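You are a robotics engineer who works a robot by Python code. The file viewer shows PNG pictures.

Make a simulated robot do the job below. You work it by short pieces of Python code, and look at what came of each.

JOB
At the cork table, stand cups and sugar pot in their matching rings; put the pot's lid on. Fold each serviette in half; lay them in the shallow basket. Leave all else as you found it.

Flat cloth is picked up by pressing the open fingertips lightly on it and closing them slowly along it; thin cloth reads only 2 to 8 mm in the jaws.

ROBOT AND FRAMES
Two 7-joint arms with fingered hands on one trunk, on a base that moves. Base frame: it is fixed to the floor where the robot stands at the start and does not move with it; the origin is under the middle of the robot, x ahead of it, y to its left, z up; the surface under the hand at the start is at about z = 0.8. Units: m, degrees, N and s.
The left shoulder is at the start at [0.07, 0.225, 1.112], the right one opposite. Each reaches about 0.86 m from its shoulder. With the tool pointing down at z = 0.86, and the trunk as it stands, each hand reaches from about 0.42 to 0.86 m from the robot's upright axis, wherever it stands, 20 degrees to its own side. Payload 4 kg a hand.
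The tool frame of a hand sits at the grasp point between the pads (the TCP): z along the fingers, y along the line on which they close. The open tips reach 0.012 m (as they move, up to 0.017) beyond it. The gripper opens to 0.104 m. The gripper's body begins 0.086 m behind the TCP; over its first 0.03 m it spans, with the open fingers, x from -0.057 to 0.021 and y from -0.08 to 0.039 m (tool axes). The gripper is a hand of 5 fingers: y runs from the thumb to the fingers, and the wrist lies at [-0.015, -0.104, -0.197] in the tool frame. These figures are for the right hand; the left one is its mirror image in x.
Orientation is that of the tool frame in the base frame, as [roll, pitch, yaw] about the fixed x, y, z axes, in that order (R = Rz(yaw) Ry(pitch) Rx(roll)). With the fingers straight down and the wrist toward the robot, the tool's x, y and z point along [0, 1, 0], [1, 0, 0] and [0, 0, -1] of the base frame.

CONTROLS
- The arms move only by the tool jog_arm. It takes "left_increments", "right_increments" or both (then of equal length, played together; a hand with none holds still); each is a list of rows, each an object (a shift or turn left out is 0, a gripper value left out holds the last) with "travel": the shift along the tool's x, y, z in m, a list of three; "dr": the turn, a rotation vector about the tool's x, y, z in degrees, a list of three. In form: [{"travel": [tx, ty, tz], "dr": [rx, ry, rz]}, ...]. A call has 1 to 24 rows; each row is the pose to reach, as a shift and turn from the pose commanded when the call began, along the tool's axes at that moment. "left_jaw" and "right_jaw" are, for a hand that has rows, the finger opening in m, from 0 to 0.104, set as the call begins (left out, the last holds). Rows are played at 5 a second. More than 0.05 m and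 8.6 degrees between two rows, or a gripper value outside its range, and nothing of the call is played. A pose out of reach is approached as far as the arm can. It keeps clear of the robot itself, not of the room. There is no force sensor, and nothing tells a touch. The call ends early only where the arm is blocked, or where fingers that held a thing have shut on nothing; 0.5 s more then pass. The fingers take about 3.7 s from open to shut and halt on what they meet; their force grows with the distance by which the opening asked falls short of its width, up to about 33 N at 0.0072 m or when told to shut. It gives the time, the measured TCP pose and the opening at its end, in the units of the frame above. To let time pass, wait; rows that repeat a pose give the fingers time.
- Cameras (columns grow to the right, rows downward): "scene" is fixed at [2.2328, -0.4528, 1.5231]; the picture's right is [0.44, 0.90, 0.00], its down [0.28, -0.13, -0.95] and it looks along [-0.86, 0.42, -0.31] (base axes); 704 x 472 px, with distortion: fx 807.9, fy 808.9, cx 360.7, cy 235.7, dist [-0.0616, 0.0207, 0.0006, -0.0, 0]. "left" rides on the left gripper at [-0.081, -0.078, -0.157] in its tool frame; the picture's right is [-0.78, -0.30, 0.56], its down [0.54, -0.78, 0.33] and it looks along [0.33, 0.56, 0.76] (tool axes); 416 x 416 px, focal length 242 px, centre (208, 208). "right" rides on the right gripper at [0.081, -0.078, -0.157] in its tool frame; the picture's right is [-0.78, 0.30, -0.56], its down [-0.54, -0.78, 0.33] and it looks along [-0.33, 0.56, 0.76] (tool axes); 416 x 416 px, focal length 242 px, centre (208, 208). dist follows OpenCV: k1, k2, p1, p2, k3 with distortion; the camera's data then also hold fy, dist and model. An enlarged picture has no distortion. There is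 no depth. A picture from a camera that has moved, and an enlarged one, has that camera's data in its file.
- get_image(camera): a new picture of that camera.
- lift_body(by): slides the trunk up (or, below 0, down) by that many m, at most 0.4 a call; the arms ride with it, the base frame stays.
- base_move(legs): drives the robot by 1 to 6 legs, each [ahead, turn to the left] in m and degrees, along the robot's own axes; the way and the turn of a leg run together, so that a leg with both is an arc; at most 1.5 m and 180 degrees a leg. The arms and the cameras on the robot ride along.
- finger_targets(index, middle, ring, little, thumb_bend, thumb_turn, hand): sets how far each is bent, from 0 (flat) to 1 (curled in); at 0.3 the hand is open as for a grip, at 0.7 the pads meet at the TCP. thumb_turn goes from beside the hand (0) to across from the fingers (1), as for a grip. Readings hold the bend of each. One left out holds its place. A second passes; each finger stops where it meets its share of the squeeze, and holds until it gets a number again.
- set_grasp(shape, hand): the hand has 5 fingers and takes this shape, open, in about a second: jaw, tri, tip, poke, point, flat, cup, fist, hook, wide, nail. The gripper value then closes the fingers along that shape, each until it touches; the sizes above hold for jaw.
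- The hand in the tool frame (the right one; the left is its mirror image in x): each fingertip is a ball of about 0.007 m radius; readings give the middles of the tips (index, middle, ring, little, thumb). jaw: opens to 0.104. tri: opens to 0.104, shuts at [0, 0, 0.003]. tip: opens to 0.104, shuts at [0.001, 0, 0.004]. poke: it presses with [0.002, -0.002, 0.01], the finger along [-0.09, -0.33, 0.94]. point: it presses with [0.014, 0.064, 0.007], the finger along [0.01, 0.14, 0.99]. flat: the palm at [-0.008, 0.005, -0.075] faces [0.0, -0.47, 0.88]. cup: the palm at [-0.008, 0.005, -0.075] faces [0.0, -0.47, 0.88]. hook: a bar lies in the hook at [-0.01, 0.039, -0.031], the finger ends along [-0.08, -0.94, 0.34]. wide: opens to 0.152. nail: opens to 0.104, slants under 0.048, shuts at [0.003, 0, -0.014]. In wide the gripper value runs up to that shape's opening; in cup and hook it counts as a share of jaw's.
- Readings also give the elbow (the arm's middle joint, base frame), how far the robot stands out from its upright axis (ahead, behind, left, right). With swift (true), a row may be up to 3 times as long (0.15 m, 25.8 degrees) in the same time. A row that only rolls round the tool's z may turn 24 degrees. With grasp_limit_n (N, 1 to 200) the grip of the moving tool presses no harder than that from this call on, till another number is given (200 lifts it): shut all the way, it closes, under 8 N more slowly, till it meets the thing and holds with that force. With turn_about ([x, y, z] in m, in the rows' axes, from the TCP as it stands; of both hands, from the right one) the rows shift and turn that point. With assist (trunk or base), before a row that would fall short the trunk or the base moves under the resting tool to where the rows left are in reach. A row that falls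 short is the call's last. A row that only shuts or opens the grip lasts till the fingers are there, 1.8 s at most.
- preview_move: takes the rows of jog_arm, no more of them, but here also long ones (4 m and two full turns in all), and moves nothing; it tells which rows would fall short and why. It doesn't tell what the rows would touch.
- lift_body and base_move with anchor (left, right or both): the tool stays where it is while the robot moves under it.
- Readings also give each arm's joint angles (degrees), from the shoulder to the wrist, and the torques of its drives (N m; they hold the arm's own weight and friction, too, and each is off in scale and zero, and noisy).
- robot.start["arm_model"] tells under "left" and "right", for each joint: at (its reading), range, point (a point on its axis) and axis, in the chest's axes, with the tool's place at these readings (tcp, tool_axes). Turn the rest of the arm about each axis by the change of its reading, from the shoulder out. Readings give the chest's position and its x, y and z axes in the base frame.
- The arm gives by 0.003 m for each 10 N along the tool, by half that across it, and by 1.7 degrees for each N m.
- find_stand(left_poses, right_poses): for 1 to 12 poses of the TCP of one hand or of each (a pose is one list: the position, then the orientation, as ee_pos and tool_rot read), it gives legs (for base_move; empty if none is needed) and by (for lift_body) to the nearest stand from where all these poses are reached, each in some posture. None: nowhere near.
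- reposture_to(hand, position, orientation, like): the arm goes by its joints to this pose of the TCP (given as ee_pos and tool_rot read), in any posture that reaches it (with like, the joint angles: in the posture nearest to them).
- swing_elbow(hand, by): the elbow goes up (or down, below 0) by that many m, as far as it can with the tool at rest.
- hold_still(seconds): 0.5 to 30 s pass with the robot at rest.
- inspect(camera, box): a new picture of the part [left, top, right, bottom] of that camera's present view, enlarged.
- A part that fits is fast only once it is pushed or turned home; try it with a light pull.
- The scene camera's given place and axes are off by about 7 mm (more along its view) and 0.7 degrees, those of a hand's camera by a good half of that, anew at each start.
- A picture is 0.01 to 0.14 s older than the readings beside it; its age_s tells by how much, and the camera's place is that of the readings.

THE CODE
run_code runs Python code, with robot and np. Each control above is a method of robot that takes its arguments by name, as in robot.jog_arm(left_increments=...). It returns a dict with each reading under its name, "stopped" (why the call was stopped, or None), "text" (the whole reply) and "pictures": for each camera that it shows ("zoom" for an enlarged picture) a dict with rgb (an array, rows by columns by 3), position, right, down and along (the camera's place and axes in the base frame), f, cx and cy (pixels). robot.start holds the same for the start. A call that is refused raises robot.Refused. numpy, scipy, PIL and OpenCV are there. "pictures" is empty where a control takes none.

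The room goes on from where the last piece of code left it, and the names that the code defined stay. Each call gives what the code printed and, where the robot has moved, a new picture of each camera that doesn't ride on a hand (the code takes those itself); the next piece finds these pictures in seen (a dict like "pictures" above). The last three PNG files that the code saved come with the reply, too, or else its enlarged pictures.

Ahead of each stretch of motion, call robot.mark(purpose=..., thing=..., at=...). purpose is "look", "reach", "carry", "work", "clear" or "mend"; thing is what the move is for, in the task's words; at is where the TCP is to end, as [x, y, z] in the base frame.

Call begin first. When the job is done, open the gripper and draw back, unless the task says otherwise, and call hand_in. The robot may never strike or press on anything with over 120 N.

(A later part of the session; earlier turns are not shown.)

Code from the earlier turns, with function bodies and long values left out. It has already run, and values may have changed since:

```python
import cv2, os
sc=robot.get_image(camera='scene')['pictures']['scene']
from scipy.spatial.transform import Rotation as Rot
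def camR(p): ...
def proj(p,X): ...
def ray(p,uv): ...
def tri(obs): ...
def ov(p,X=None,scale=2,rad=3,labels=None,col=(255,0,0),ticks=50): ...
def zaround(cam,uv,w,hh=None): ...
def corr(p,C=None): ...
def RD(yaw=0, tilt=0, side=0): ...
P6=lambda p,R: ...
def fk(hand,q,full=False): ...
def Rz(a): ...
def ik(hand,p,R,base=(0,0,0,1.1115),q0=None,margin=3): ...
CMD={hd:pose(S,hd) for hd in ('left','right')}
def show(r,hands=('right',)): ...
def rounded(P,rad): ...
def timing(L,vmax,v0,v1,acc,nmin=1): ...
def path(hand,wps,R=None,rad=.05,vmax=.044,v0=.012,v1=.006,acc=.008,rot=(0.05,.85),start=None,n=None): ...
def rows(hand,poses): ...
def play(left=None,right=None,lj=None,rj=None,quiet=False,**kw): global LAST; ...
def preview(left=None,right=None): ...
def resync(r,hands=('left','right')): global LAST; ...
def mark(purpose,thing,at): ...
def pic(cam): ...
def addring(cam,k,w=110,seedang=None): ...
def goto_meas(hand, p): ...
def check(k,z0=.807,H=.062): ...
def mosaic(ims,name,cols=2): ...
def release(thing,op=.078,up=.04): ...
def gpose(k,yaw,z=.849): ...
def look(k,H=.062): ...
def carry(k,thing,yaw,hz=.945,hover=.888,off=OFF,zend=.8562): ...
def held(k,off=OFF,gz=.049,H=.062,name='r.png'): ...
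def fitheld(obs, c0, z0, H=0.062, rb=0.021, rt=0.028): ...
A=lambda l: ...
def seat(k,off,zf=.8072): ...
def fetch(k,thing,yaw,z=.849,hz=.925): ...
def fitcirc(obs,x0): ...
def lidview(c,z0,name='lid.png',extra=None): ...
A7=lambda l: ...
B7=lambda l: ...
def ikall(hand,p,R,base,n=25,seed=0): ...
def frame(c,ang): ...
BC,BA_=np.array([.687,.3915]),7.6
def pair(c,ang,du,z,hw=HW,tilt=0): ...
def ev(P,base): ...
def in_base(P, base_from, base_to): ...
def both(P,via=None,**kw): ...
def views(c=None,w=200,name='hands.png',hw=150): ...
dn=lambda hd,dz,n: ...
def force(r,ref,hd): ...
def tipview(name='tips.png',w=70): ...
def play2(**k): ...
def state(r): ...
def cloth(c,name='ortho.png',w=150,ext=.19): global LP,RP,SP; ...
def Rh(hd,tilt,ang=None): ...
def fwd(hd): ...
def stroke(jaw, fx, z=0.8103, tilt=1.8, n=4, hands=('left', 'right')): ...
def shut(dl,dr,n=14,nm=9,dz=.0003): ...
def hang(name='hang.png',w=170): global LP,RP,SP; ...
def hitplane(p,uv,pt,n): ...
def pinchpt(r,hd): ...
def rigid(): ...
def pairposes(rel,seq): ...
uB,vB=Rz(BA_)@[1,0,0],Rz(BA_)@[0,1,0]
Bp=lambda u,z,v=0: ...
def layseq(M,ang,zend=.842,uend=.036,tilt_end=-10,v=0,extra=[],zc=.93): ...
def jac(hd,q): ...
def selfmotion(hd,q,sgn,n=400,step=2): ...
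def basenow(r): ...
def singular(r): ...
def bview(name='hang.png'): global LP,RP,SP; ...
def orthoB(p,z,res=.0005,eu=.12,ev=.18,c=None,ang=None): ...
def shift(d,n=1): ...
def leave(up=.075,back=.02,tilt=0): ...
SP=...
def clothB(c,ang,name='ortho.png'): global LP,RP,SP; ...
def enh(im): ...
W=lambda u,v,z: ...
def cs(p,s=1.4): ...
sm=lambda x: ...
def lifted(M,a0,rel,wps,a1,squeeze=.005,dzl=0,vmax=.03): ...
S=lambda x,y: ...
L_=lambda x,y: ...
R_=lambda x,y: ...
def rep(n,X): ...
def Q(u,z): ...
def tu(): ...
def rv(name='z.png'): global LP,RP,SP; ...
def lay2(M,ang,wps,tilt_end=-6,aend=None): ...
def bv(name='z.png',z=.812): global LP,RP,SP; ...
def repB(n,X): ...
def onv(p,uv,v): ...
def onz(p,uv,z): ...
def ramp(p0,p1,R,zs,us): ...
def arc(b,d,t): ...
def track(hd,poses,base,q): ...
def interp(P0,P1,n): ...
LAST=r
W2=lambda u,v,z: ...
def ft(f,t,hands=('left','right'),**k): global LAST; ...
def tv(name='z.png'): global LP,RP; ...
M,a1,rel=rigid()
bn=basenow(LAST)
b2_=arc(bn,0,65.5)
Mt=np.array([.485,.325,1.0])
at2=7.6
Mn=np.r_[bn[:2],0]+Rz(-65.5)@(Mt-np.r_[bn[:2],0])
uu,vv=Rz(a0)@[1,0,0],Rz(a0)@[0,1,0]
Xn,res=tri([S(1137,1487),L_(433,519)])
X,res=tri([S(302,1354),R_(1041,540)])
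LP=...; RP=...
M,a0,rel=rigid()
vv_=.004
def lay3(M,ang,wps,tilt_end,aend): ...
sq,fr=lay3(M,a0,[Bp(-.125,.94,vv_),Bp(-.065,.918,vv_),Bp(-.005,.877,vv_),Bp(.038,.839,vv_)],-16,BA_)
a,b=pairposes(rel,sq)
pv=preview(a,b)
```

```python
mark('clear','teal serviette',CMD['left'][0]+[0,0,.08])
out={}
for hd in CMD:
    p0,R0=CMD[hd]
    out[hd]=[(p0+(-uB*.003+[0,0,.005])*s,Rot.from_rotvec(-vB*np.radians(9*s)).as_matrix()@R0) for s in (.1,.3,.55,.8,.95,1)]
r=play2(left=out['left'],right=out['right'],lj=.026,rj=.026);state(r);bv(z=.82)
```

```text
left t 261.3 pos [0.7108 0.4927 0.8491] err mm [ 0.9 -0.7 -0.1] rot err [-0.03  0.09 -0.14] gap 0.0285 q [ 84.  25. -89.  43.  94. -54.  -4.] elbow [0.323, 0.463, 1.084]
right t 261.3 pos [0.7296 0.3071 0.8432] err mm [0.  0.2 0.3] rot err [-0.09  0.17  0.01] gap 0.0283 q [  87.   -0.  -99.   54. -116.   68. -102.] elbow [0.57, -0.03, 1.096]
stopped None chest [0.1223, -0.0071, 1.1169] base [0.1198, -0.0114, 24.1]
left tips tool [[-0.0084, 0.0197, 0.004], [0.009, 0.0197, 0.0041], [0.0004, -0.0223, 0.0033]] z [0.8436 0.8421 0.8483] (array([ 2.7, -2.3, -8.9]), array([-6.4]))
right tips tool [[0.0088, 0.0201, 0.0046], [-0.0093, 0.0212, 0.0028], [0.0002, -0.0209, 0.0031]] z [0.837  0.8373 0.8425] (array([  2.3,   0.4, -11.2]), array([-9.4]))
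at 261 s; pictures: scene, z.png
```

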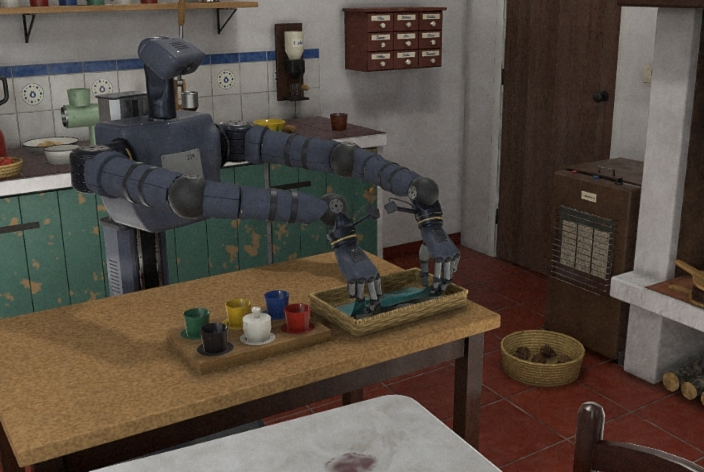

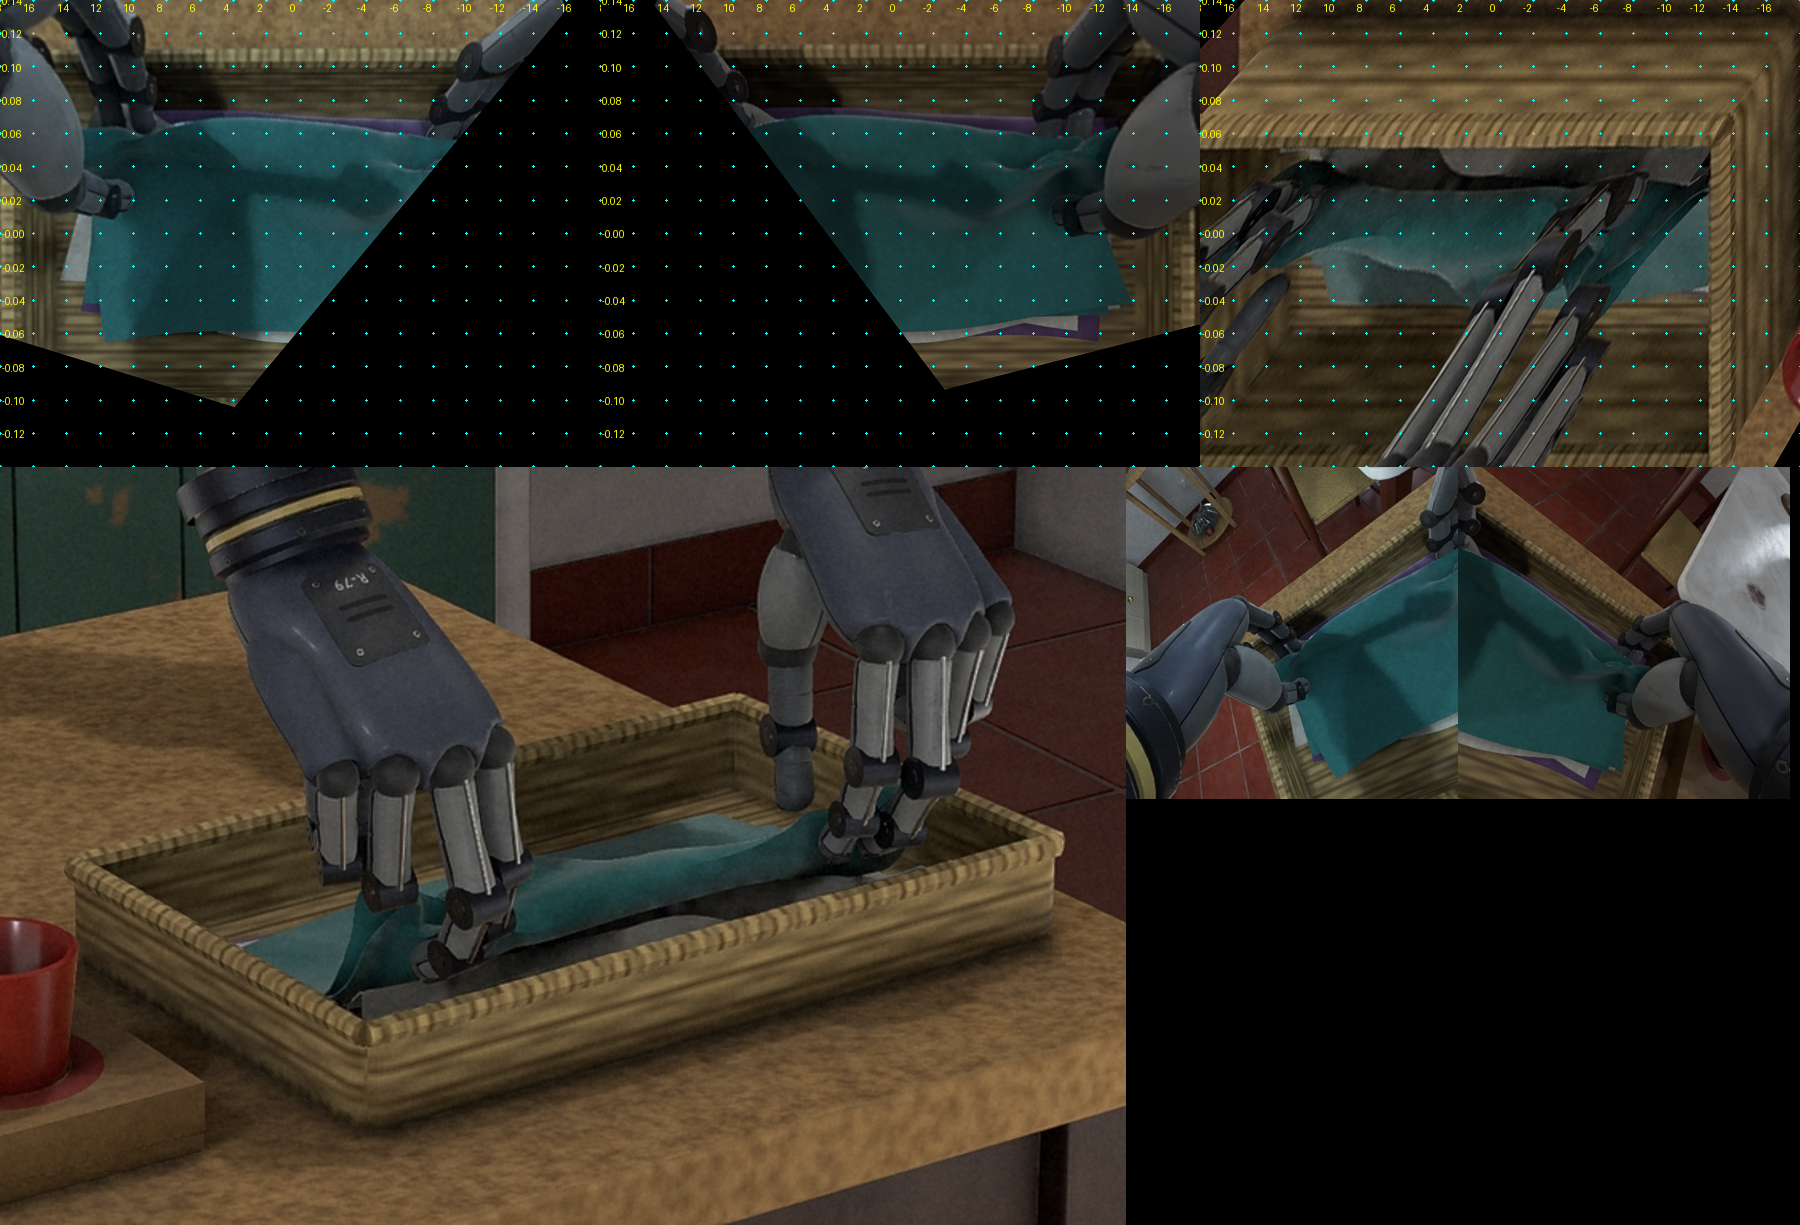

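```python
out={}
for hd in CMD:
    p0,R0=CMD[hd];th0=p0+R0@np.array([0,-.021,.003]);u0=(th0-Bp(0,0))@uB
    seq=[];N=9
    for i in range(1,N+1):
        s=sm(i/N)*.6+.4*i/N;R=Rot.from_rotvec(-vB*np.radians(24*sm(i/(N-1)))).as_matrix()@R0
        th=th0+uB*(.05-u0)*s;th[2]=th0[2]+(.850-th0[2])*sm(i/6)
        seq.append((th-R@np.array([0,-.021,.003]),R))
    p1,R1=seq[-1]
    seq+=[(p1+[0,0,dz]-uB*du,R1) for dz,du in ((.004,0),(.012,.003),(.02,.009),(.025,.015))]
    out[hd]=seq
    print(hd,u0,[tuple(np.round([(p+R@np.array([0,.02,.004])-Bp(0,0))@uB,(p+R@np.array([0,.02,.004]))[2]],3)) for p,R in seq])
pv=preview(out['left'],out['right']);print(pv)
```

```text
left 0.015046561632702599 [(np.float64(0.058), np.float64(0.844)), (np.float64(0.062), np.float64(0.846)), (np.float64(0.066), np.float64(0.849)), (np.float64(0.071), np.float64(0.853)), (np.float64(0.075), np.float64(0.856)), (np.float64(0.08), np.float64(0.859)), (np.float64(0.084), np.float64(0.861)), (np.float64(0.087), np.float64(0.861)), (np.float64(0.089), np.float64(0.861)), (np.float64(0.089), np.float64(0.865)), (np.float64(0.086), np.float64(0.873)), (np.float64(0.08), np.float64(0.881)), (np.float64(0.074), np.float64(0.886))]
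right 0.009822451625407671 [(np.float64(0.053), np.float64(0.838)), (np.float64(0.057), np.float64(0.841)), (np.float64(0.062), np.float64(0.846)), (np.float64(0.068), np.float64(0.851)), (np.float64(0.073), np.float64(0.856)), (np.float64(0.078), np.float64(0.859)), (np.float64(0.083), np.float64(0.861)), (np.float64(0.087), np.float64(0.861)), (np.float64(0.089), np.float64(0.861)), (np.float64(0.089), np.float64(0.865)), (np.float64(0.086), np.float64(0.873)), (np.float64(0.08), np.float64(0.881)), (np.float64(0.074), np.float64(0.886))]
every row is in reach
left fingertips at the last pose, as now bent (base frame): [[0.748, 0.488, 0.887], [0.747, 0.505, 0.886], [0.703, 0.522, 0.934], [0.699, 0.533, 0.939], [0.707, 0.494, 0.875]]
right fingertips at the last pose, as now bent (base frame): [[0.77, 0.323, 0.887], [0.774, 0.305, 0.887], [0.734, 0.279, 0.933], [0.733, 0.267, 0.939], [0.733, 0.307, 0.875]]
at 261 s; pictures: scene
```

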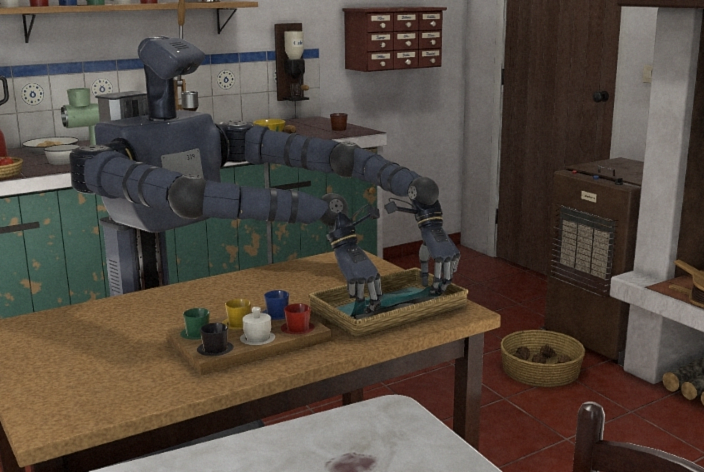

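```python
mark('work','teal serviette',out['left'][8][0])
r=play2(left=out['left'][:9],right=out['right'][:9]);bv(z=.82)
```

```text
left t 263.7 pos [0.7425 0.4978 0.8591] err mm [ 0.   0.  -0.1] rot err [-0.1  -0.03 -0.18] gap 0.0285 q [ 78.  35. -87.  60.  82. -27.   5.] elbow [0.275, 0.497, 1.06]
right t 263.7 pos [0.7669 0.3122 0.8591] err mm [-0.4  0.2 -0.1] rot err [-0.24 -0.12  0.2 ] gap 0.0283 q [  89.    0. -109.   63. -140.   66.  -81.] elbow [0.573, -0.035, 1.105]
stopped None chest [0.1222, -0.007, 1.1169] base [0.1198, -0.0114, 24.1]
at 264 s; pictures: scene, z.png
```

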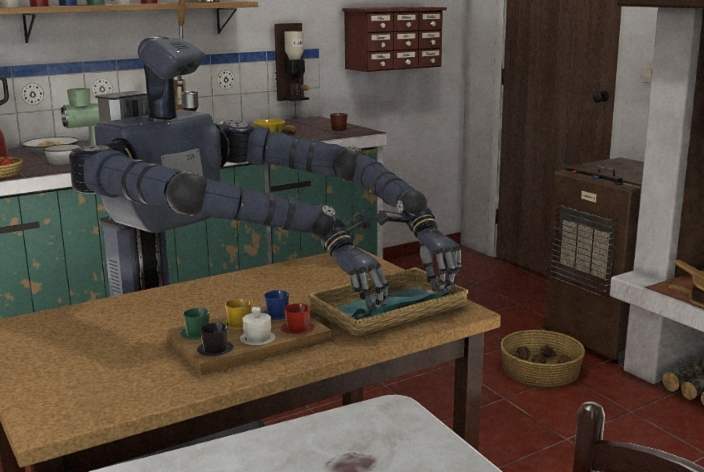

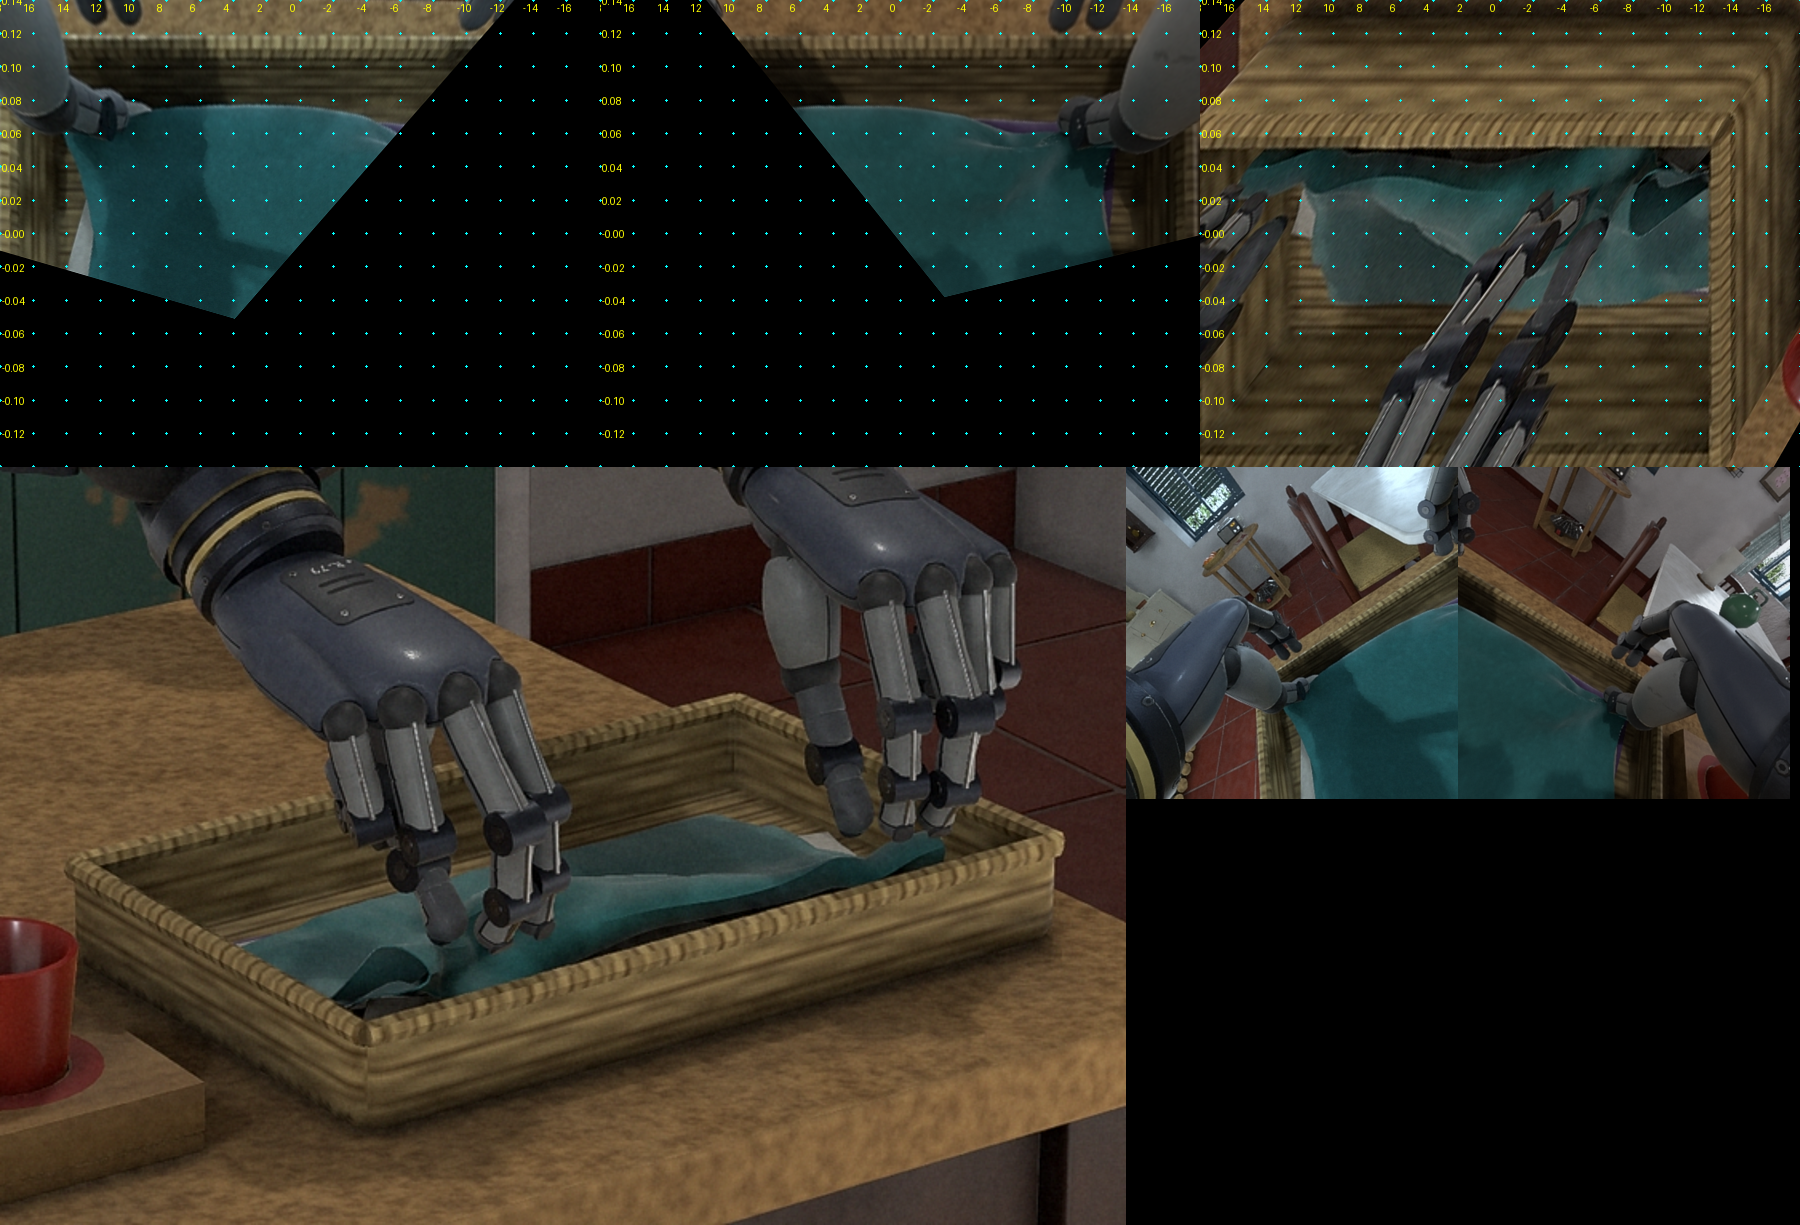

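```python
P0={'left':(Bp(.036,.848,.098),RD(BA_-3,1,-4)),'right':(Bp(.034,.848,-.090),RD(BA_+3,1,4))}
out={}
for hd in CMD:
    p0,R0=CMD[hd];p1,R1=P0[hd];rv_=Rot.from_matrix(R1@R0.T).as_rotvec()
    seq=[]
    for s,z in ((.1,.8595),(.32,.860),(.6,.859),(.85,.855),(1,.848)):
        q=p0+(p1-p0)*s;q[2]=z;seq.append((q,Rot.from_rotvec(rv_*s).as_matrix()@R0))
    for z,du in ((.840,.001),(.833,.002),(.828,.003),(.825,.004),(.8235,.004),(.8235,.004),(.826,.004),(.833,.004),(.846,.002),(.864,-.004),(.884,-.014),(.902,-.028),(.915,-.042),(.921,-.05)):
        q=p1+uB*du;q[2]=z;seq.append((q,R1))
    out[hd]=seq
    print(hd,[tuple(float(x) for x in np.round([(p+R@np.array([0,.02,.004])-Bp(0,0))@uB,(p+R@np.array([0,.02,.004]))[2]],3)) for p,R in seq[:10]])
pv=preview(out['left'],out['right']);print(pv)
if pv.startswith('every'):
    mark('work','teal serviette',out['left'][9][0])
    r=play2(left=out['left'],right=out['right']);bv(z=.82)
```

```text
left [(0.086, 0.861), (0.079, 0.86), (0.07, 0.858), (0.061, 0.852), (0.056, 0.844), (0.057, 0.836), (0.058, 0.829), (0.059, 0.824), (0.06, 0.821), (0.06, 0.82)]
right [(0.086, 0.861), (0.078, 0.86), (0.068, 0.858), (0.059, 0.852), (0.054, 0.844), (0.055, 0.836), (0.056, 0.829), (0.057, 0.824), (0.058, 0.821), (0.058, 0.82)]
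every row is in reach
left fingertips at the last pose, as now bent (base frame): [[0.681, 0.48, 0.918], [0.679, 0.497, 0.917], [0.65, 0.515, 0.974], [0.647, 0.526, 0.98], [0.638, 0.485, 0.918]]
right fingertips at the last pose, as now bent (base frame): [[0.701, 0.313, 0.918], [0.705, 0.296, 0.918], [0.68, 0.271, 0.974], [0.681, 0.259, 0.98], [0.662, 0.297, 0.918]]
left t 267.9 pos [0.6607 0.4865 0.9215] err mm [ 0.5 -0.3  0.5] rot err [ 0.1   0.01 -0.23] gap 0.0272 q [ 90.  43. -91.  74.  86. -52.  14.] elbow [0.24, 0.523, 1.118]
right t 267.9 pos [0.6829 0.3006 0.9211] err mm [-0.1  0.4  0.1] rot err [ 0.22 -0.06  0.12] gap 0.026 q [  96.    5. -100.   75. -120.   77.  -89.] elbow [0.581, -0.057, 1.15]
stopped None chest [0.1224, -0.0071, 1.1156] base [0.1198, -0.0114, 24.1]
at 268 s; pictures: scene, z.png
```

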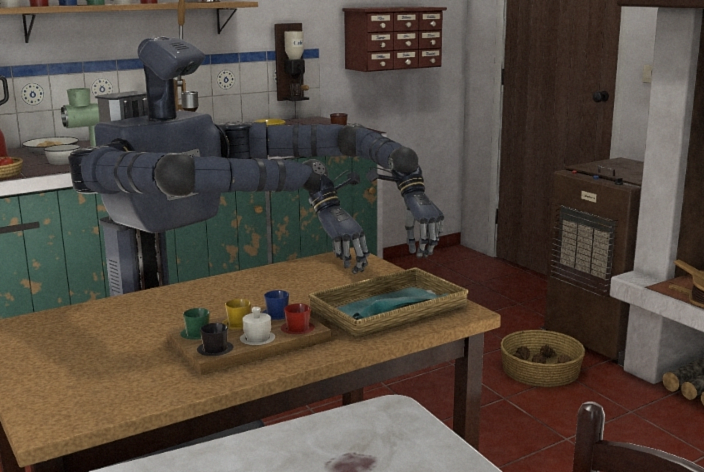

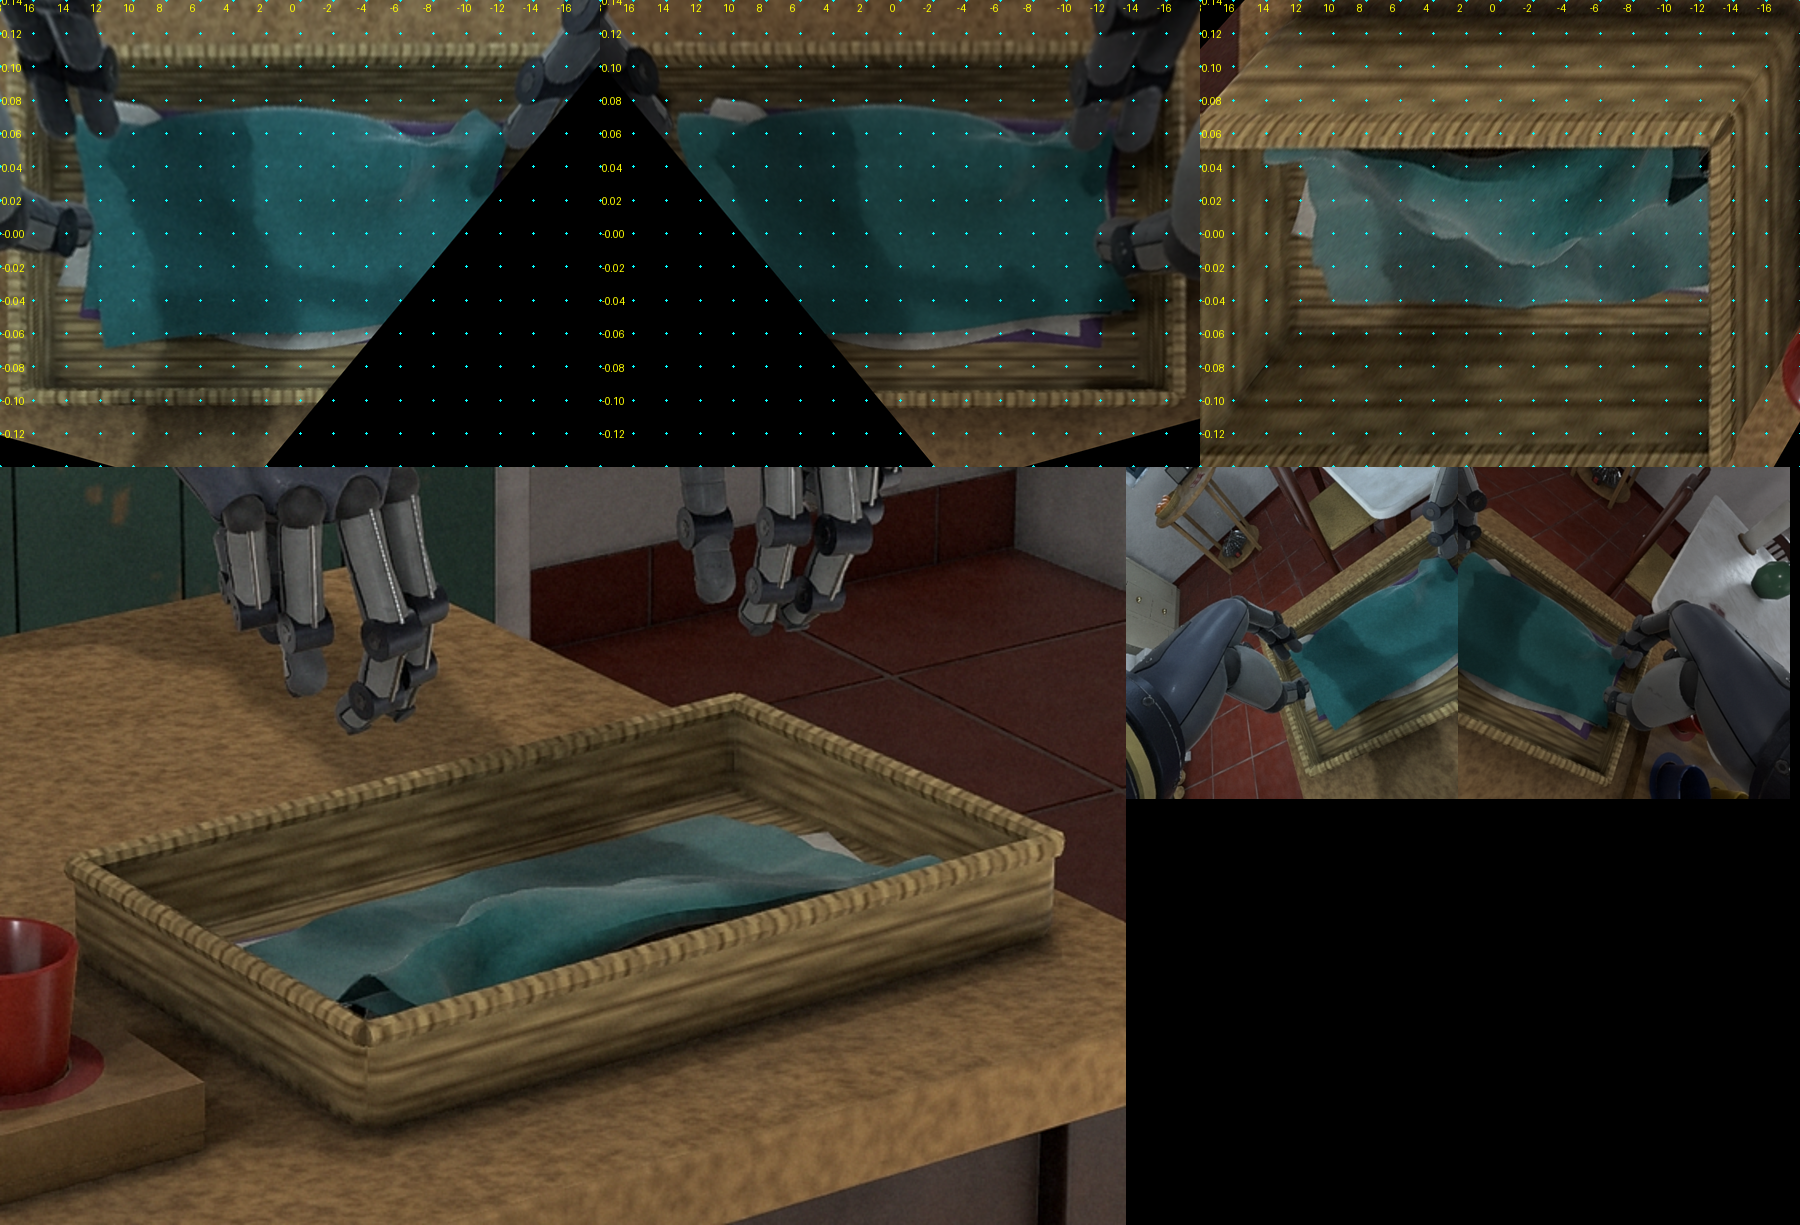

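```python
ZL=zaround('left',proj(corr(LP),Bp(.03,.83,0))[0],200);ZR=zaround('right',proj(corr(RP),Bp(.03,.83,0))[0],200)
zs=np.arange(.806,.862,.002);res_=.001
def gray(p,z):
    us=np.arange(.09,-.08,-res_);vs=np.arange(.09,-.09,-res_)
    G=np.stack(np.meshgrid(us,vs,indexing='ij'),-1).reshape(-1,2);q=corr(p)
    X=np.r_[BC,z]+G[:,:1]*uB+G[:,1:]*vB;cc=(X-q['position'])@camR(q).T
    uv=(np.c_[cc[:,0]/cc[:,2]*q['f']+q['cx'],cc[:,1]/cc[:,2]*q['f']+q['cy']]-.5).astype(np.float32).reshape(len(us),len(vs),2)
    g=cv2.remap(np.asarray(p['rgb']).astype(np.float32)[...,1:].mean(2),uv[...,0],uv[...,1],cv2.INTER_LINEAR)
    g=np.log(g+5);return cv2.GaussianBlur(g,(0,0),1)-cv2.GaussianBlur(g,(0,0),6)
sc_=[]
for z in zs:
    A,B=gray(ZL,z),gray(ZR,z);bl=lambda x:cv2.GaussianBlur(x,(0,0),9)
    sc_.append(bl(A*B)/np.sqrt(bl(A*A)*bl(B*B)+1e-12))
sc_=np.array(sc_);H=zs[sc_.argmax(0)];Q_=sc_.max(0)
for i in range(10,160,15): print('%.3f'%(.09-i*res_),' '.join('%.3f(%.1f)'%(H[i,j],Q_[i,j]) for j in range(15,180,25)))
A2=zaround('scene',proj(corr(sc),Bp(.03,.83,-.02))[0],120)
mosaic([cs(ZL,2),cs(ZR,2),cs(A2,2)],'z.png')
```

```text
0.080 0.846(0.7) 0.806(0.9) 0.808(0.9) 0.806(0.9) 0.806(1.0) 0.806(0.9) 0.846(0.7)
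0.065 0.806(0.7) 0.810(0.9) 0.810(0.9) 0.808(0.9) 0.808(0.9) 0.806(0.9) 0.806(0.6)
0.050 0.806(0.8) 0.808(0.9) 0.810(1.0) 0.812(0.9) 0.814(0.9) 0.810(0.8) 0.806(0.8)
0.035 0.806(0.7) 0.806(0.9) 0.806(1.0) 0.808(0.9) 0.810(0.8) 0.808(0.9) 0.806(0.6)
0.020 0.806(0.1) 0.806(0.9) 0.806(0.9) 0.806(0.8) 0.806(0.7) 0.806(0.7) 0.852(0.2)
0.005 0.860(0.1) 0.806(0.5) 0.806(0.8) 0.806(0.7) 0.842(0.5) 0.830(0.2) 0.854(0.2)
-0.010 0.850(0.2) 0.806(0.3) 0.806(0.7) 0.806(0.7) 0.806(0.7) 0.842(0.4) 0.858(0.2)
-0.025 0.856(0.0) 0.844(0.3) 0.806(0.4) 0.806(0.7) 0.806(0.7) 0.854(0.4) 0.838(0.0)
-0.040 0.858(-0.0) 0.856(0.0) 0.806(0.4) 0.806(0.7) 0.806(0.6) 0.860(0.0) 0.850(0.0)
-0.055 0.860(-0.0) 0.860(-0.0) 0.806(0.6) 0.832(0.7) 0.818(0.6) 0.806(0.1) 0.860(-0.0)
at 268 s; pictures: z.png
```

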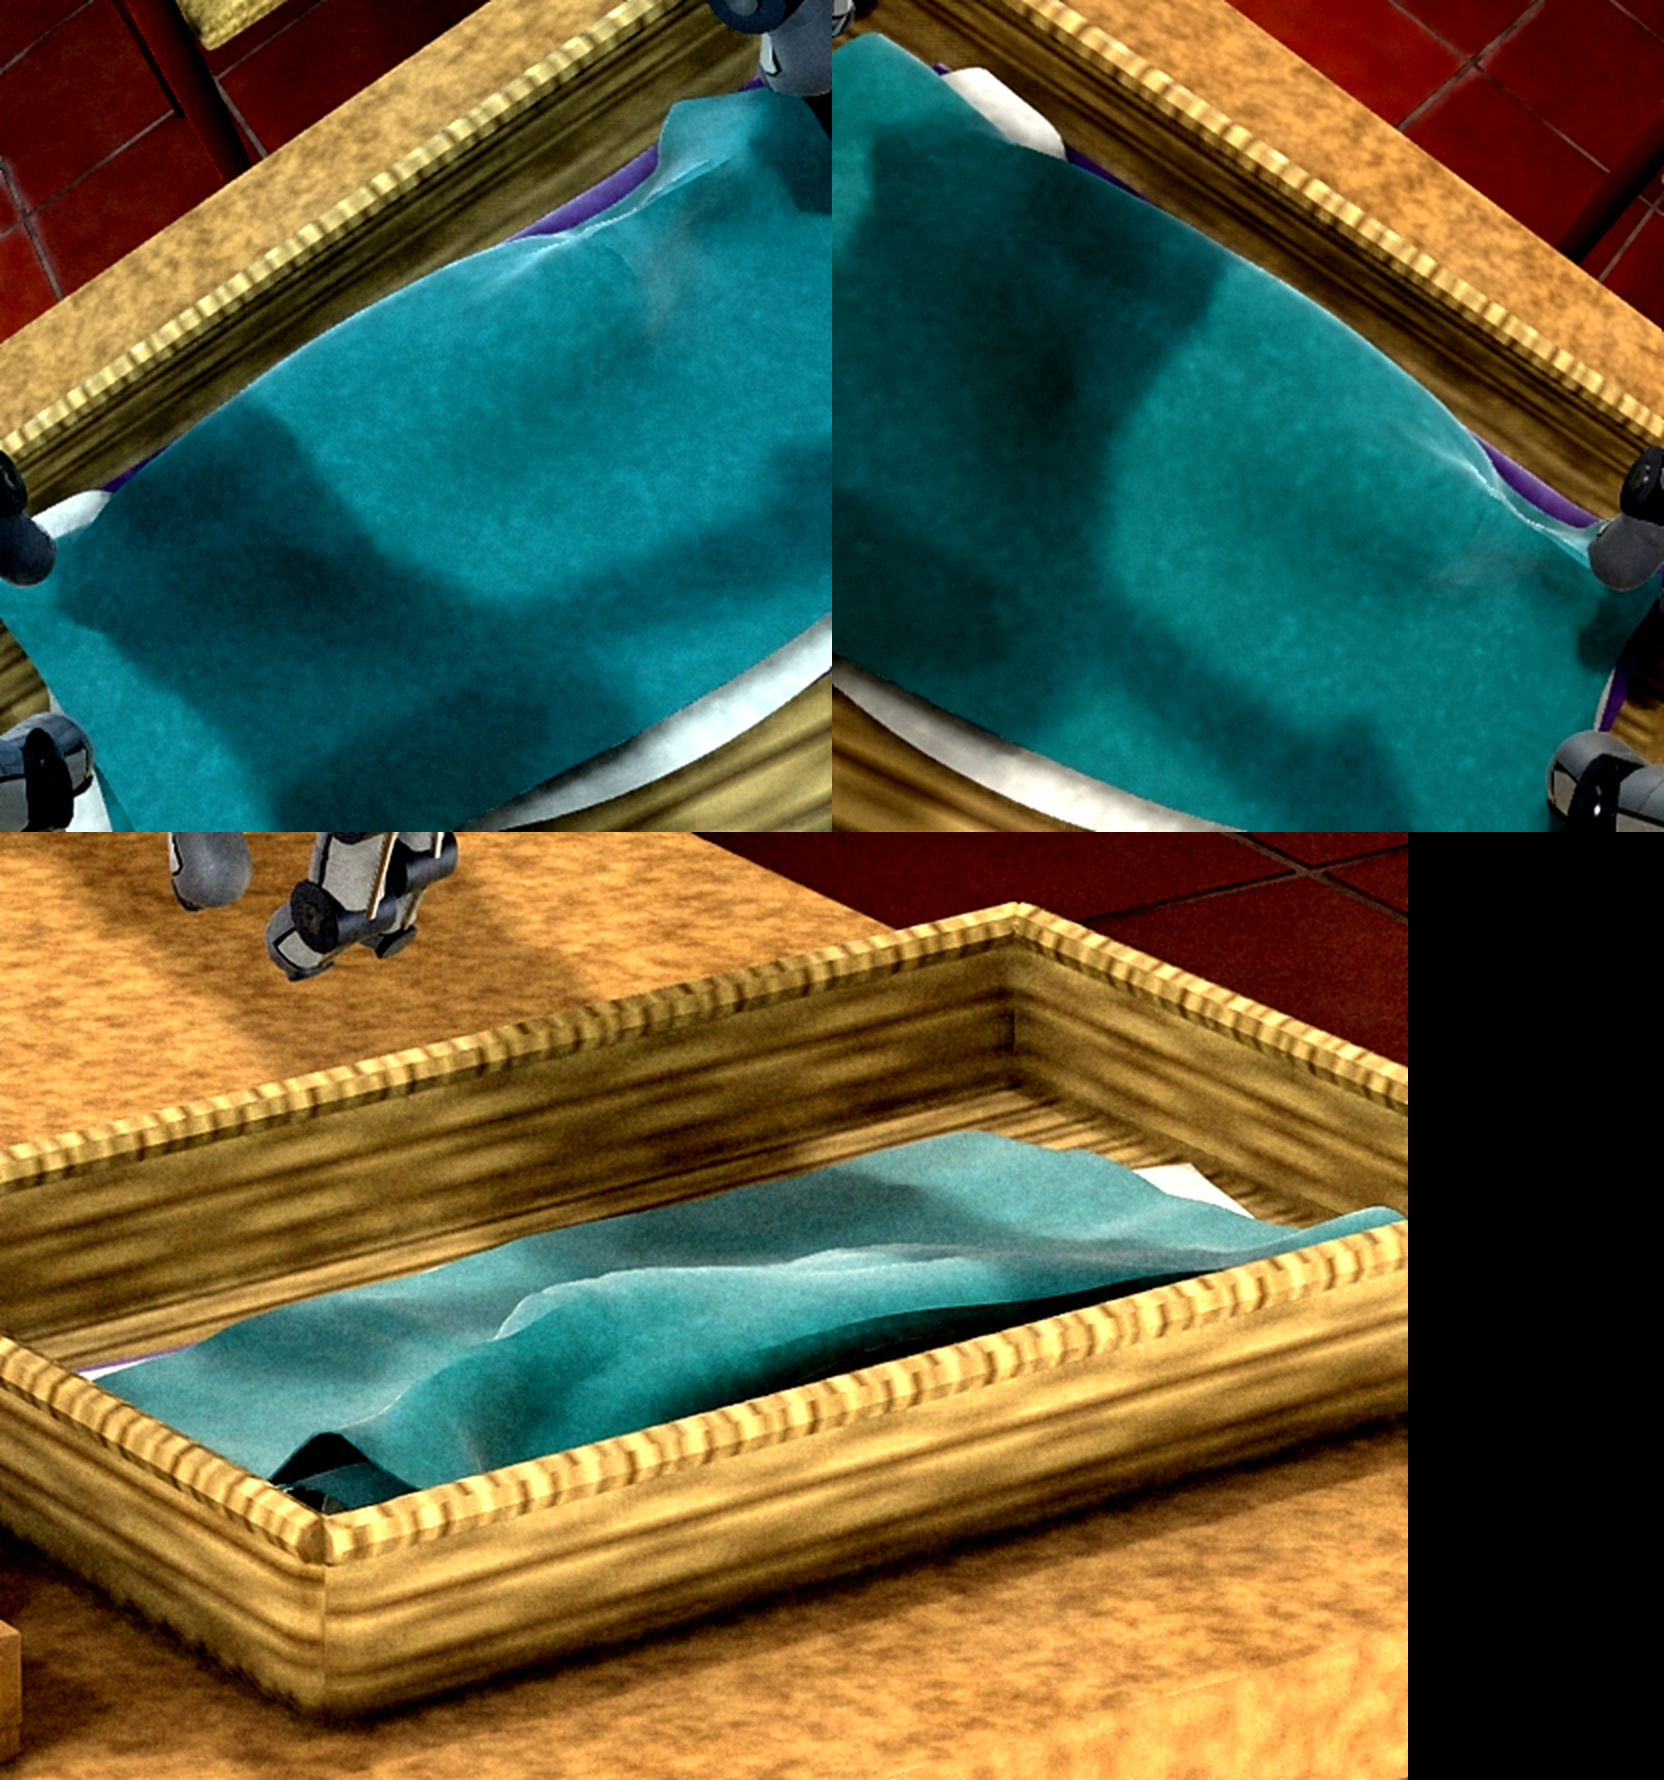

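```python
RR=RD(BA_+3,1,4);PR0=Bp(.035,.856,-.035);PR1=Bp(.033,.8245,-.035)
b=path('right',[Bp(.01,.905,-.06),PR0],RR,rad=.03,vmax=.016,v0=.005,v1=.007,acc=.003)
a=path('left',[Bp(-.17,.97,.17)],RD(BA_+3,8,-4),vmax=.035,v0=.012,v1=.006,acc=.006,n=len(b))
n=max(len(a),len(b));b=path('right',[Bp(.01,.905,-.06),PR0],RR,rad=.03,vmax=.016,v0=.005,v1=.007,acc=.003,n=n)
b2=[(np.r_[(PR0+(PR1-PR0)*s)[:2],PR0[2]+(PR1[2]-PR0[2])*s],RR) for s in (.22,.44,.64,.8,.92,.98,1,1)]
b3=path('right',[PR1+[0,0,.07],Bp(-.17,.97,-.11)],RD(BA_+8,8,4),rad=.04,vmax=.035,v0=.004,v1=.006,acc=.005,start=(PR1,RR),rot=(.25,1))
print(len(a),len(b),len(b3));pv=preview(a,b);pv2=preview(None,b+b2);print(pv,pv2)
if pv.startswith('every'):
    mark('work','teal serviette',PR1)
    r=play2(left=a,right=b,lj=.075,rj=.01)
    r=play2(right=b2,rj=.045);state(r)
    mark('clear','teal serviette',b3[-1][0])
    r=play2(right=b3[:3]);r=play2(right=b3[3:],rj=.075)
    bv(z=.82)
```

```text
9 9 14
every row is in reach
left fingertips at the last pose, as now bent (base frame): [[0.517, 0.532, 0.97], [0.514, 0.55, 0.968], [0.477, 0.563, 1.022], [0.473, 0.574, 1.028], [0.476, 0.534, 0.964]]
right fingertips at the last pose, as now bent (base frame): [[0.744, 0.375, 0.853], [0.747, 0.357, 0.852], [0.723, 0.332, 0.909], [0.725, 0.32, 0.915], [0.705, 0.358, 0.853]] every row is in reach
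right fingertips at the last pose, as now bent (base frame): [[0.742, 0.374, 0.822], [0.745, 0.357, 0.821], [0.721, 0.332, 0.878], [0.723, 0.319, 0.884], [0.703, 0.358, 0.821]]
left t 270.1 pos [0.4958 0.5374 0.9698] err mm [-0.2 -0.1 -0.2] rot err [-0.24 -0.02 -0.24] gap 0.073 q [ 95.  76. -89. 106.  82. -51.  21.] elbow [0.053, 0.555, 1.123]
right t 270.1 pos [0.7263 0.3617 0.8562] err mm [-0.   0.3  0.2] rot err [0.1  0.02 0.13] gap 0.0097 q [  85.  -10.  -94.   43. -127.   68. -103.] elbow [0.539, 0.016, 1.084]
stopped None chest [0.122, -0.0068, 1.1145] base [0.1198, -0.0114, 24.1]
right t 272.1 pos [0.7244 0.3616 0.825 ] err mm [0.1 0.4 0.5] rot err [ 0.12 -0.08  0.12] gap 0.0432 q [  82.  -11.  -96.   42. -128.   65. -101.] elbow [0.535, 0.019, 1.068]
stopped None chest [0.1222, -0.007, 1.1145] base [0.1198, -0.0114, 24.1]
left tips tool [[-0.0084, 0.0452, 0.0043], [0.0094, 0.0453, 0.0035], [0.0003, -0.0461, 0.0034]] z [0.9724 0.9719 0.96  ] (array([-4. ,  0. ,  2.5]), array([0.1]))
right tips tool [[0.0089, 0.0289, 0.0042], [-0.0092, 0.0302, 0.0041], [0.0, -0.0309, 0.0027]] z [0.822  0.8208 0.8217] (array([  3.5,  -0.1, -11.2]), array([-8.7]))
right t 273.1 pos [0.7241 0.3617 0.8574] err mm [-0.2  0.6  0.7] rot err [ 0.22 -0.06  0.12] gap 0.0435 q [  85.  -10.  -95.   44. -127.   68. -102.] elbow [0.54, 0.015, 1.085]
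stopped None chest [0.122, -0.007, 1.1144] base [0.1198, -0.0114, 24.1]
right t 275.7 pos [0.533  0.2599 0.9704] err mm [-0.  -0.1  0.4] rot err [-0.13 -0.12 -0.06] gap 0.075 q [  97.    6.  -91.  109. -127.  100.  -71.] elbow [0.583, -0.064, 1.16]
stopped None chest [0.1219, -0.0069, 1.1183] base [0.1198, -0.0114, 24.1]
at 276 s; pictures: scene, z.png
```

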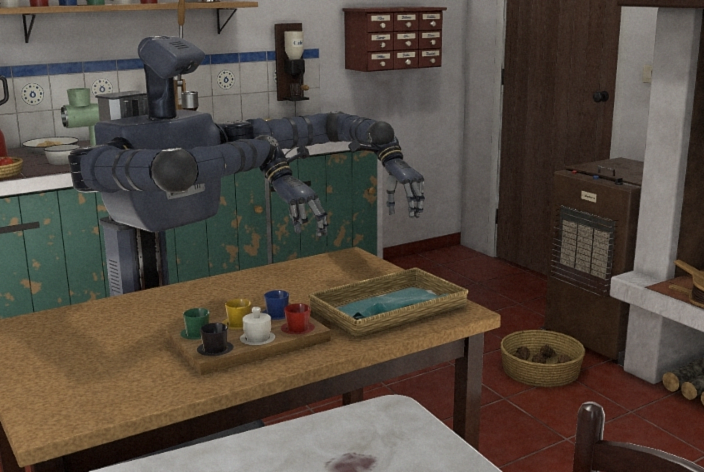

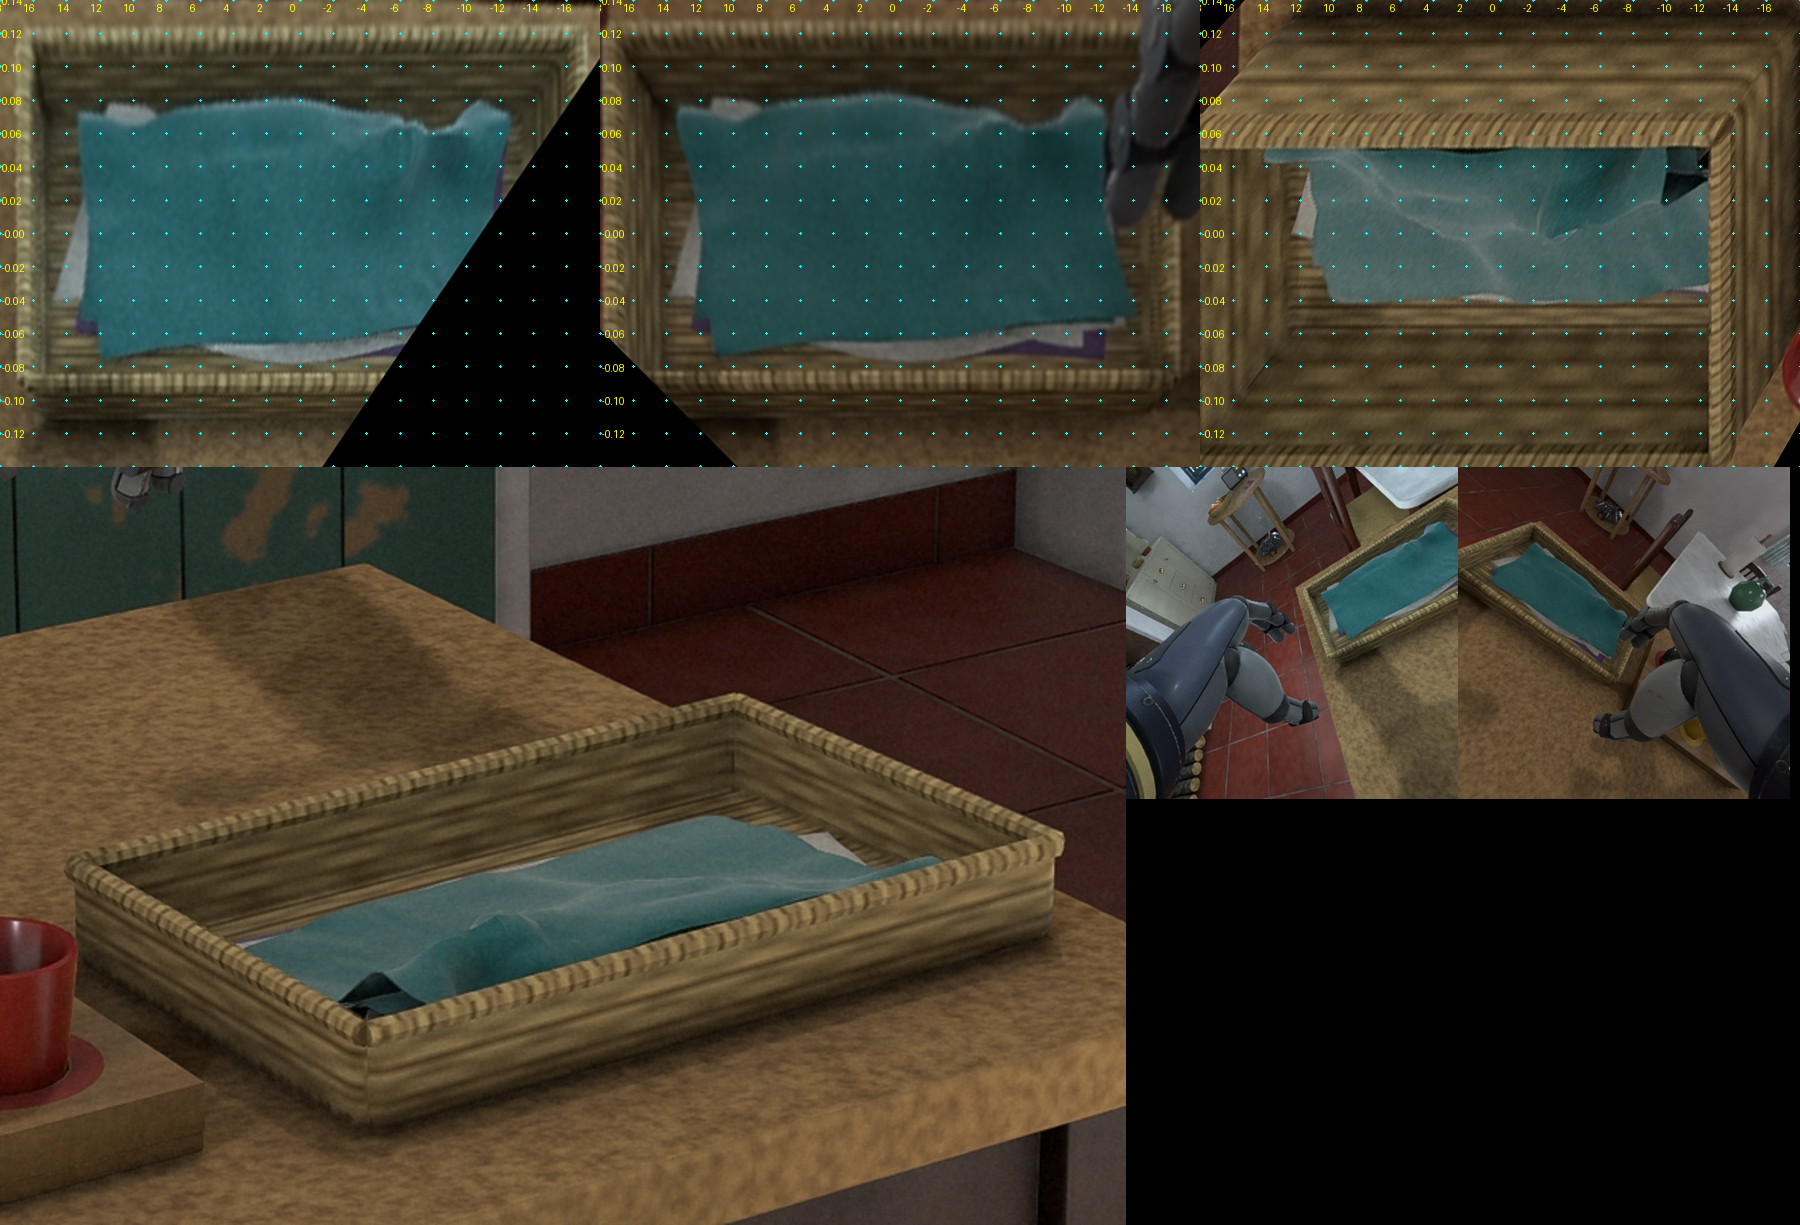

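```python
s0=robot.start['pictures']['scene'];s1=pic('scene')
T=zaround('scene',proj(corr(sc),[.71,.04,.85])[0],190)
mosaic([ov(s0,scale=1.3),ov(s1,scale=1.3),ov(T,scale=2)],'final.png')
print(LAST['left_finger_gap'],LAST['right_finger_gap'])
```

```text
0.073 0.075
at 276 s; pictures: final.png
```

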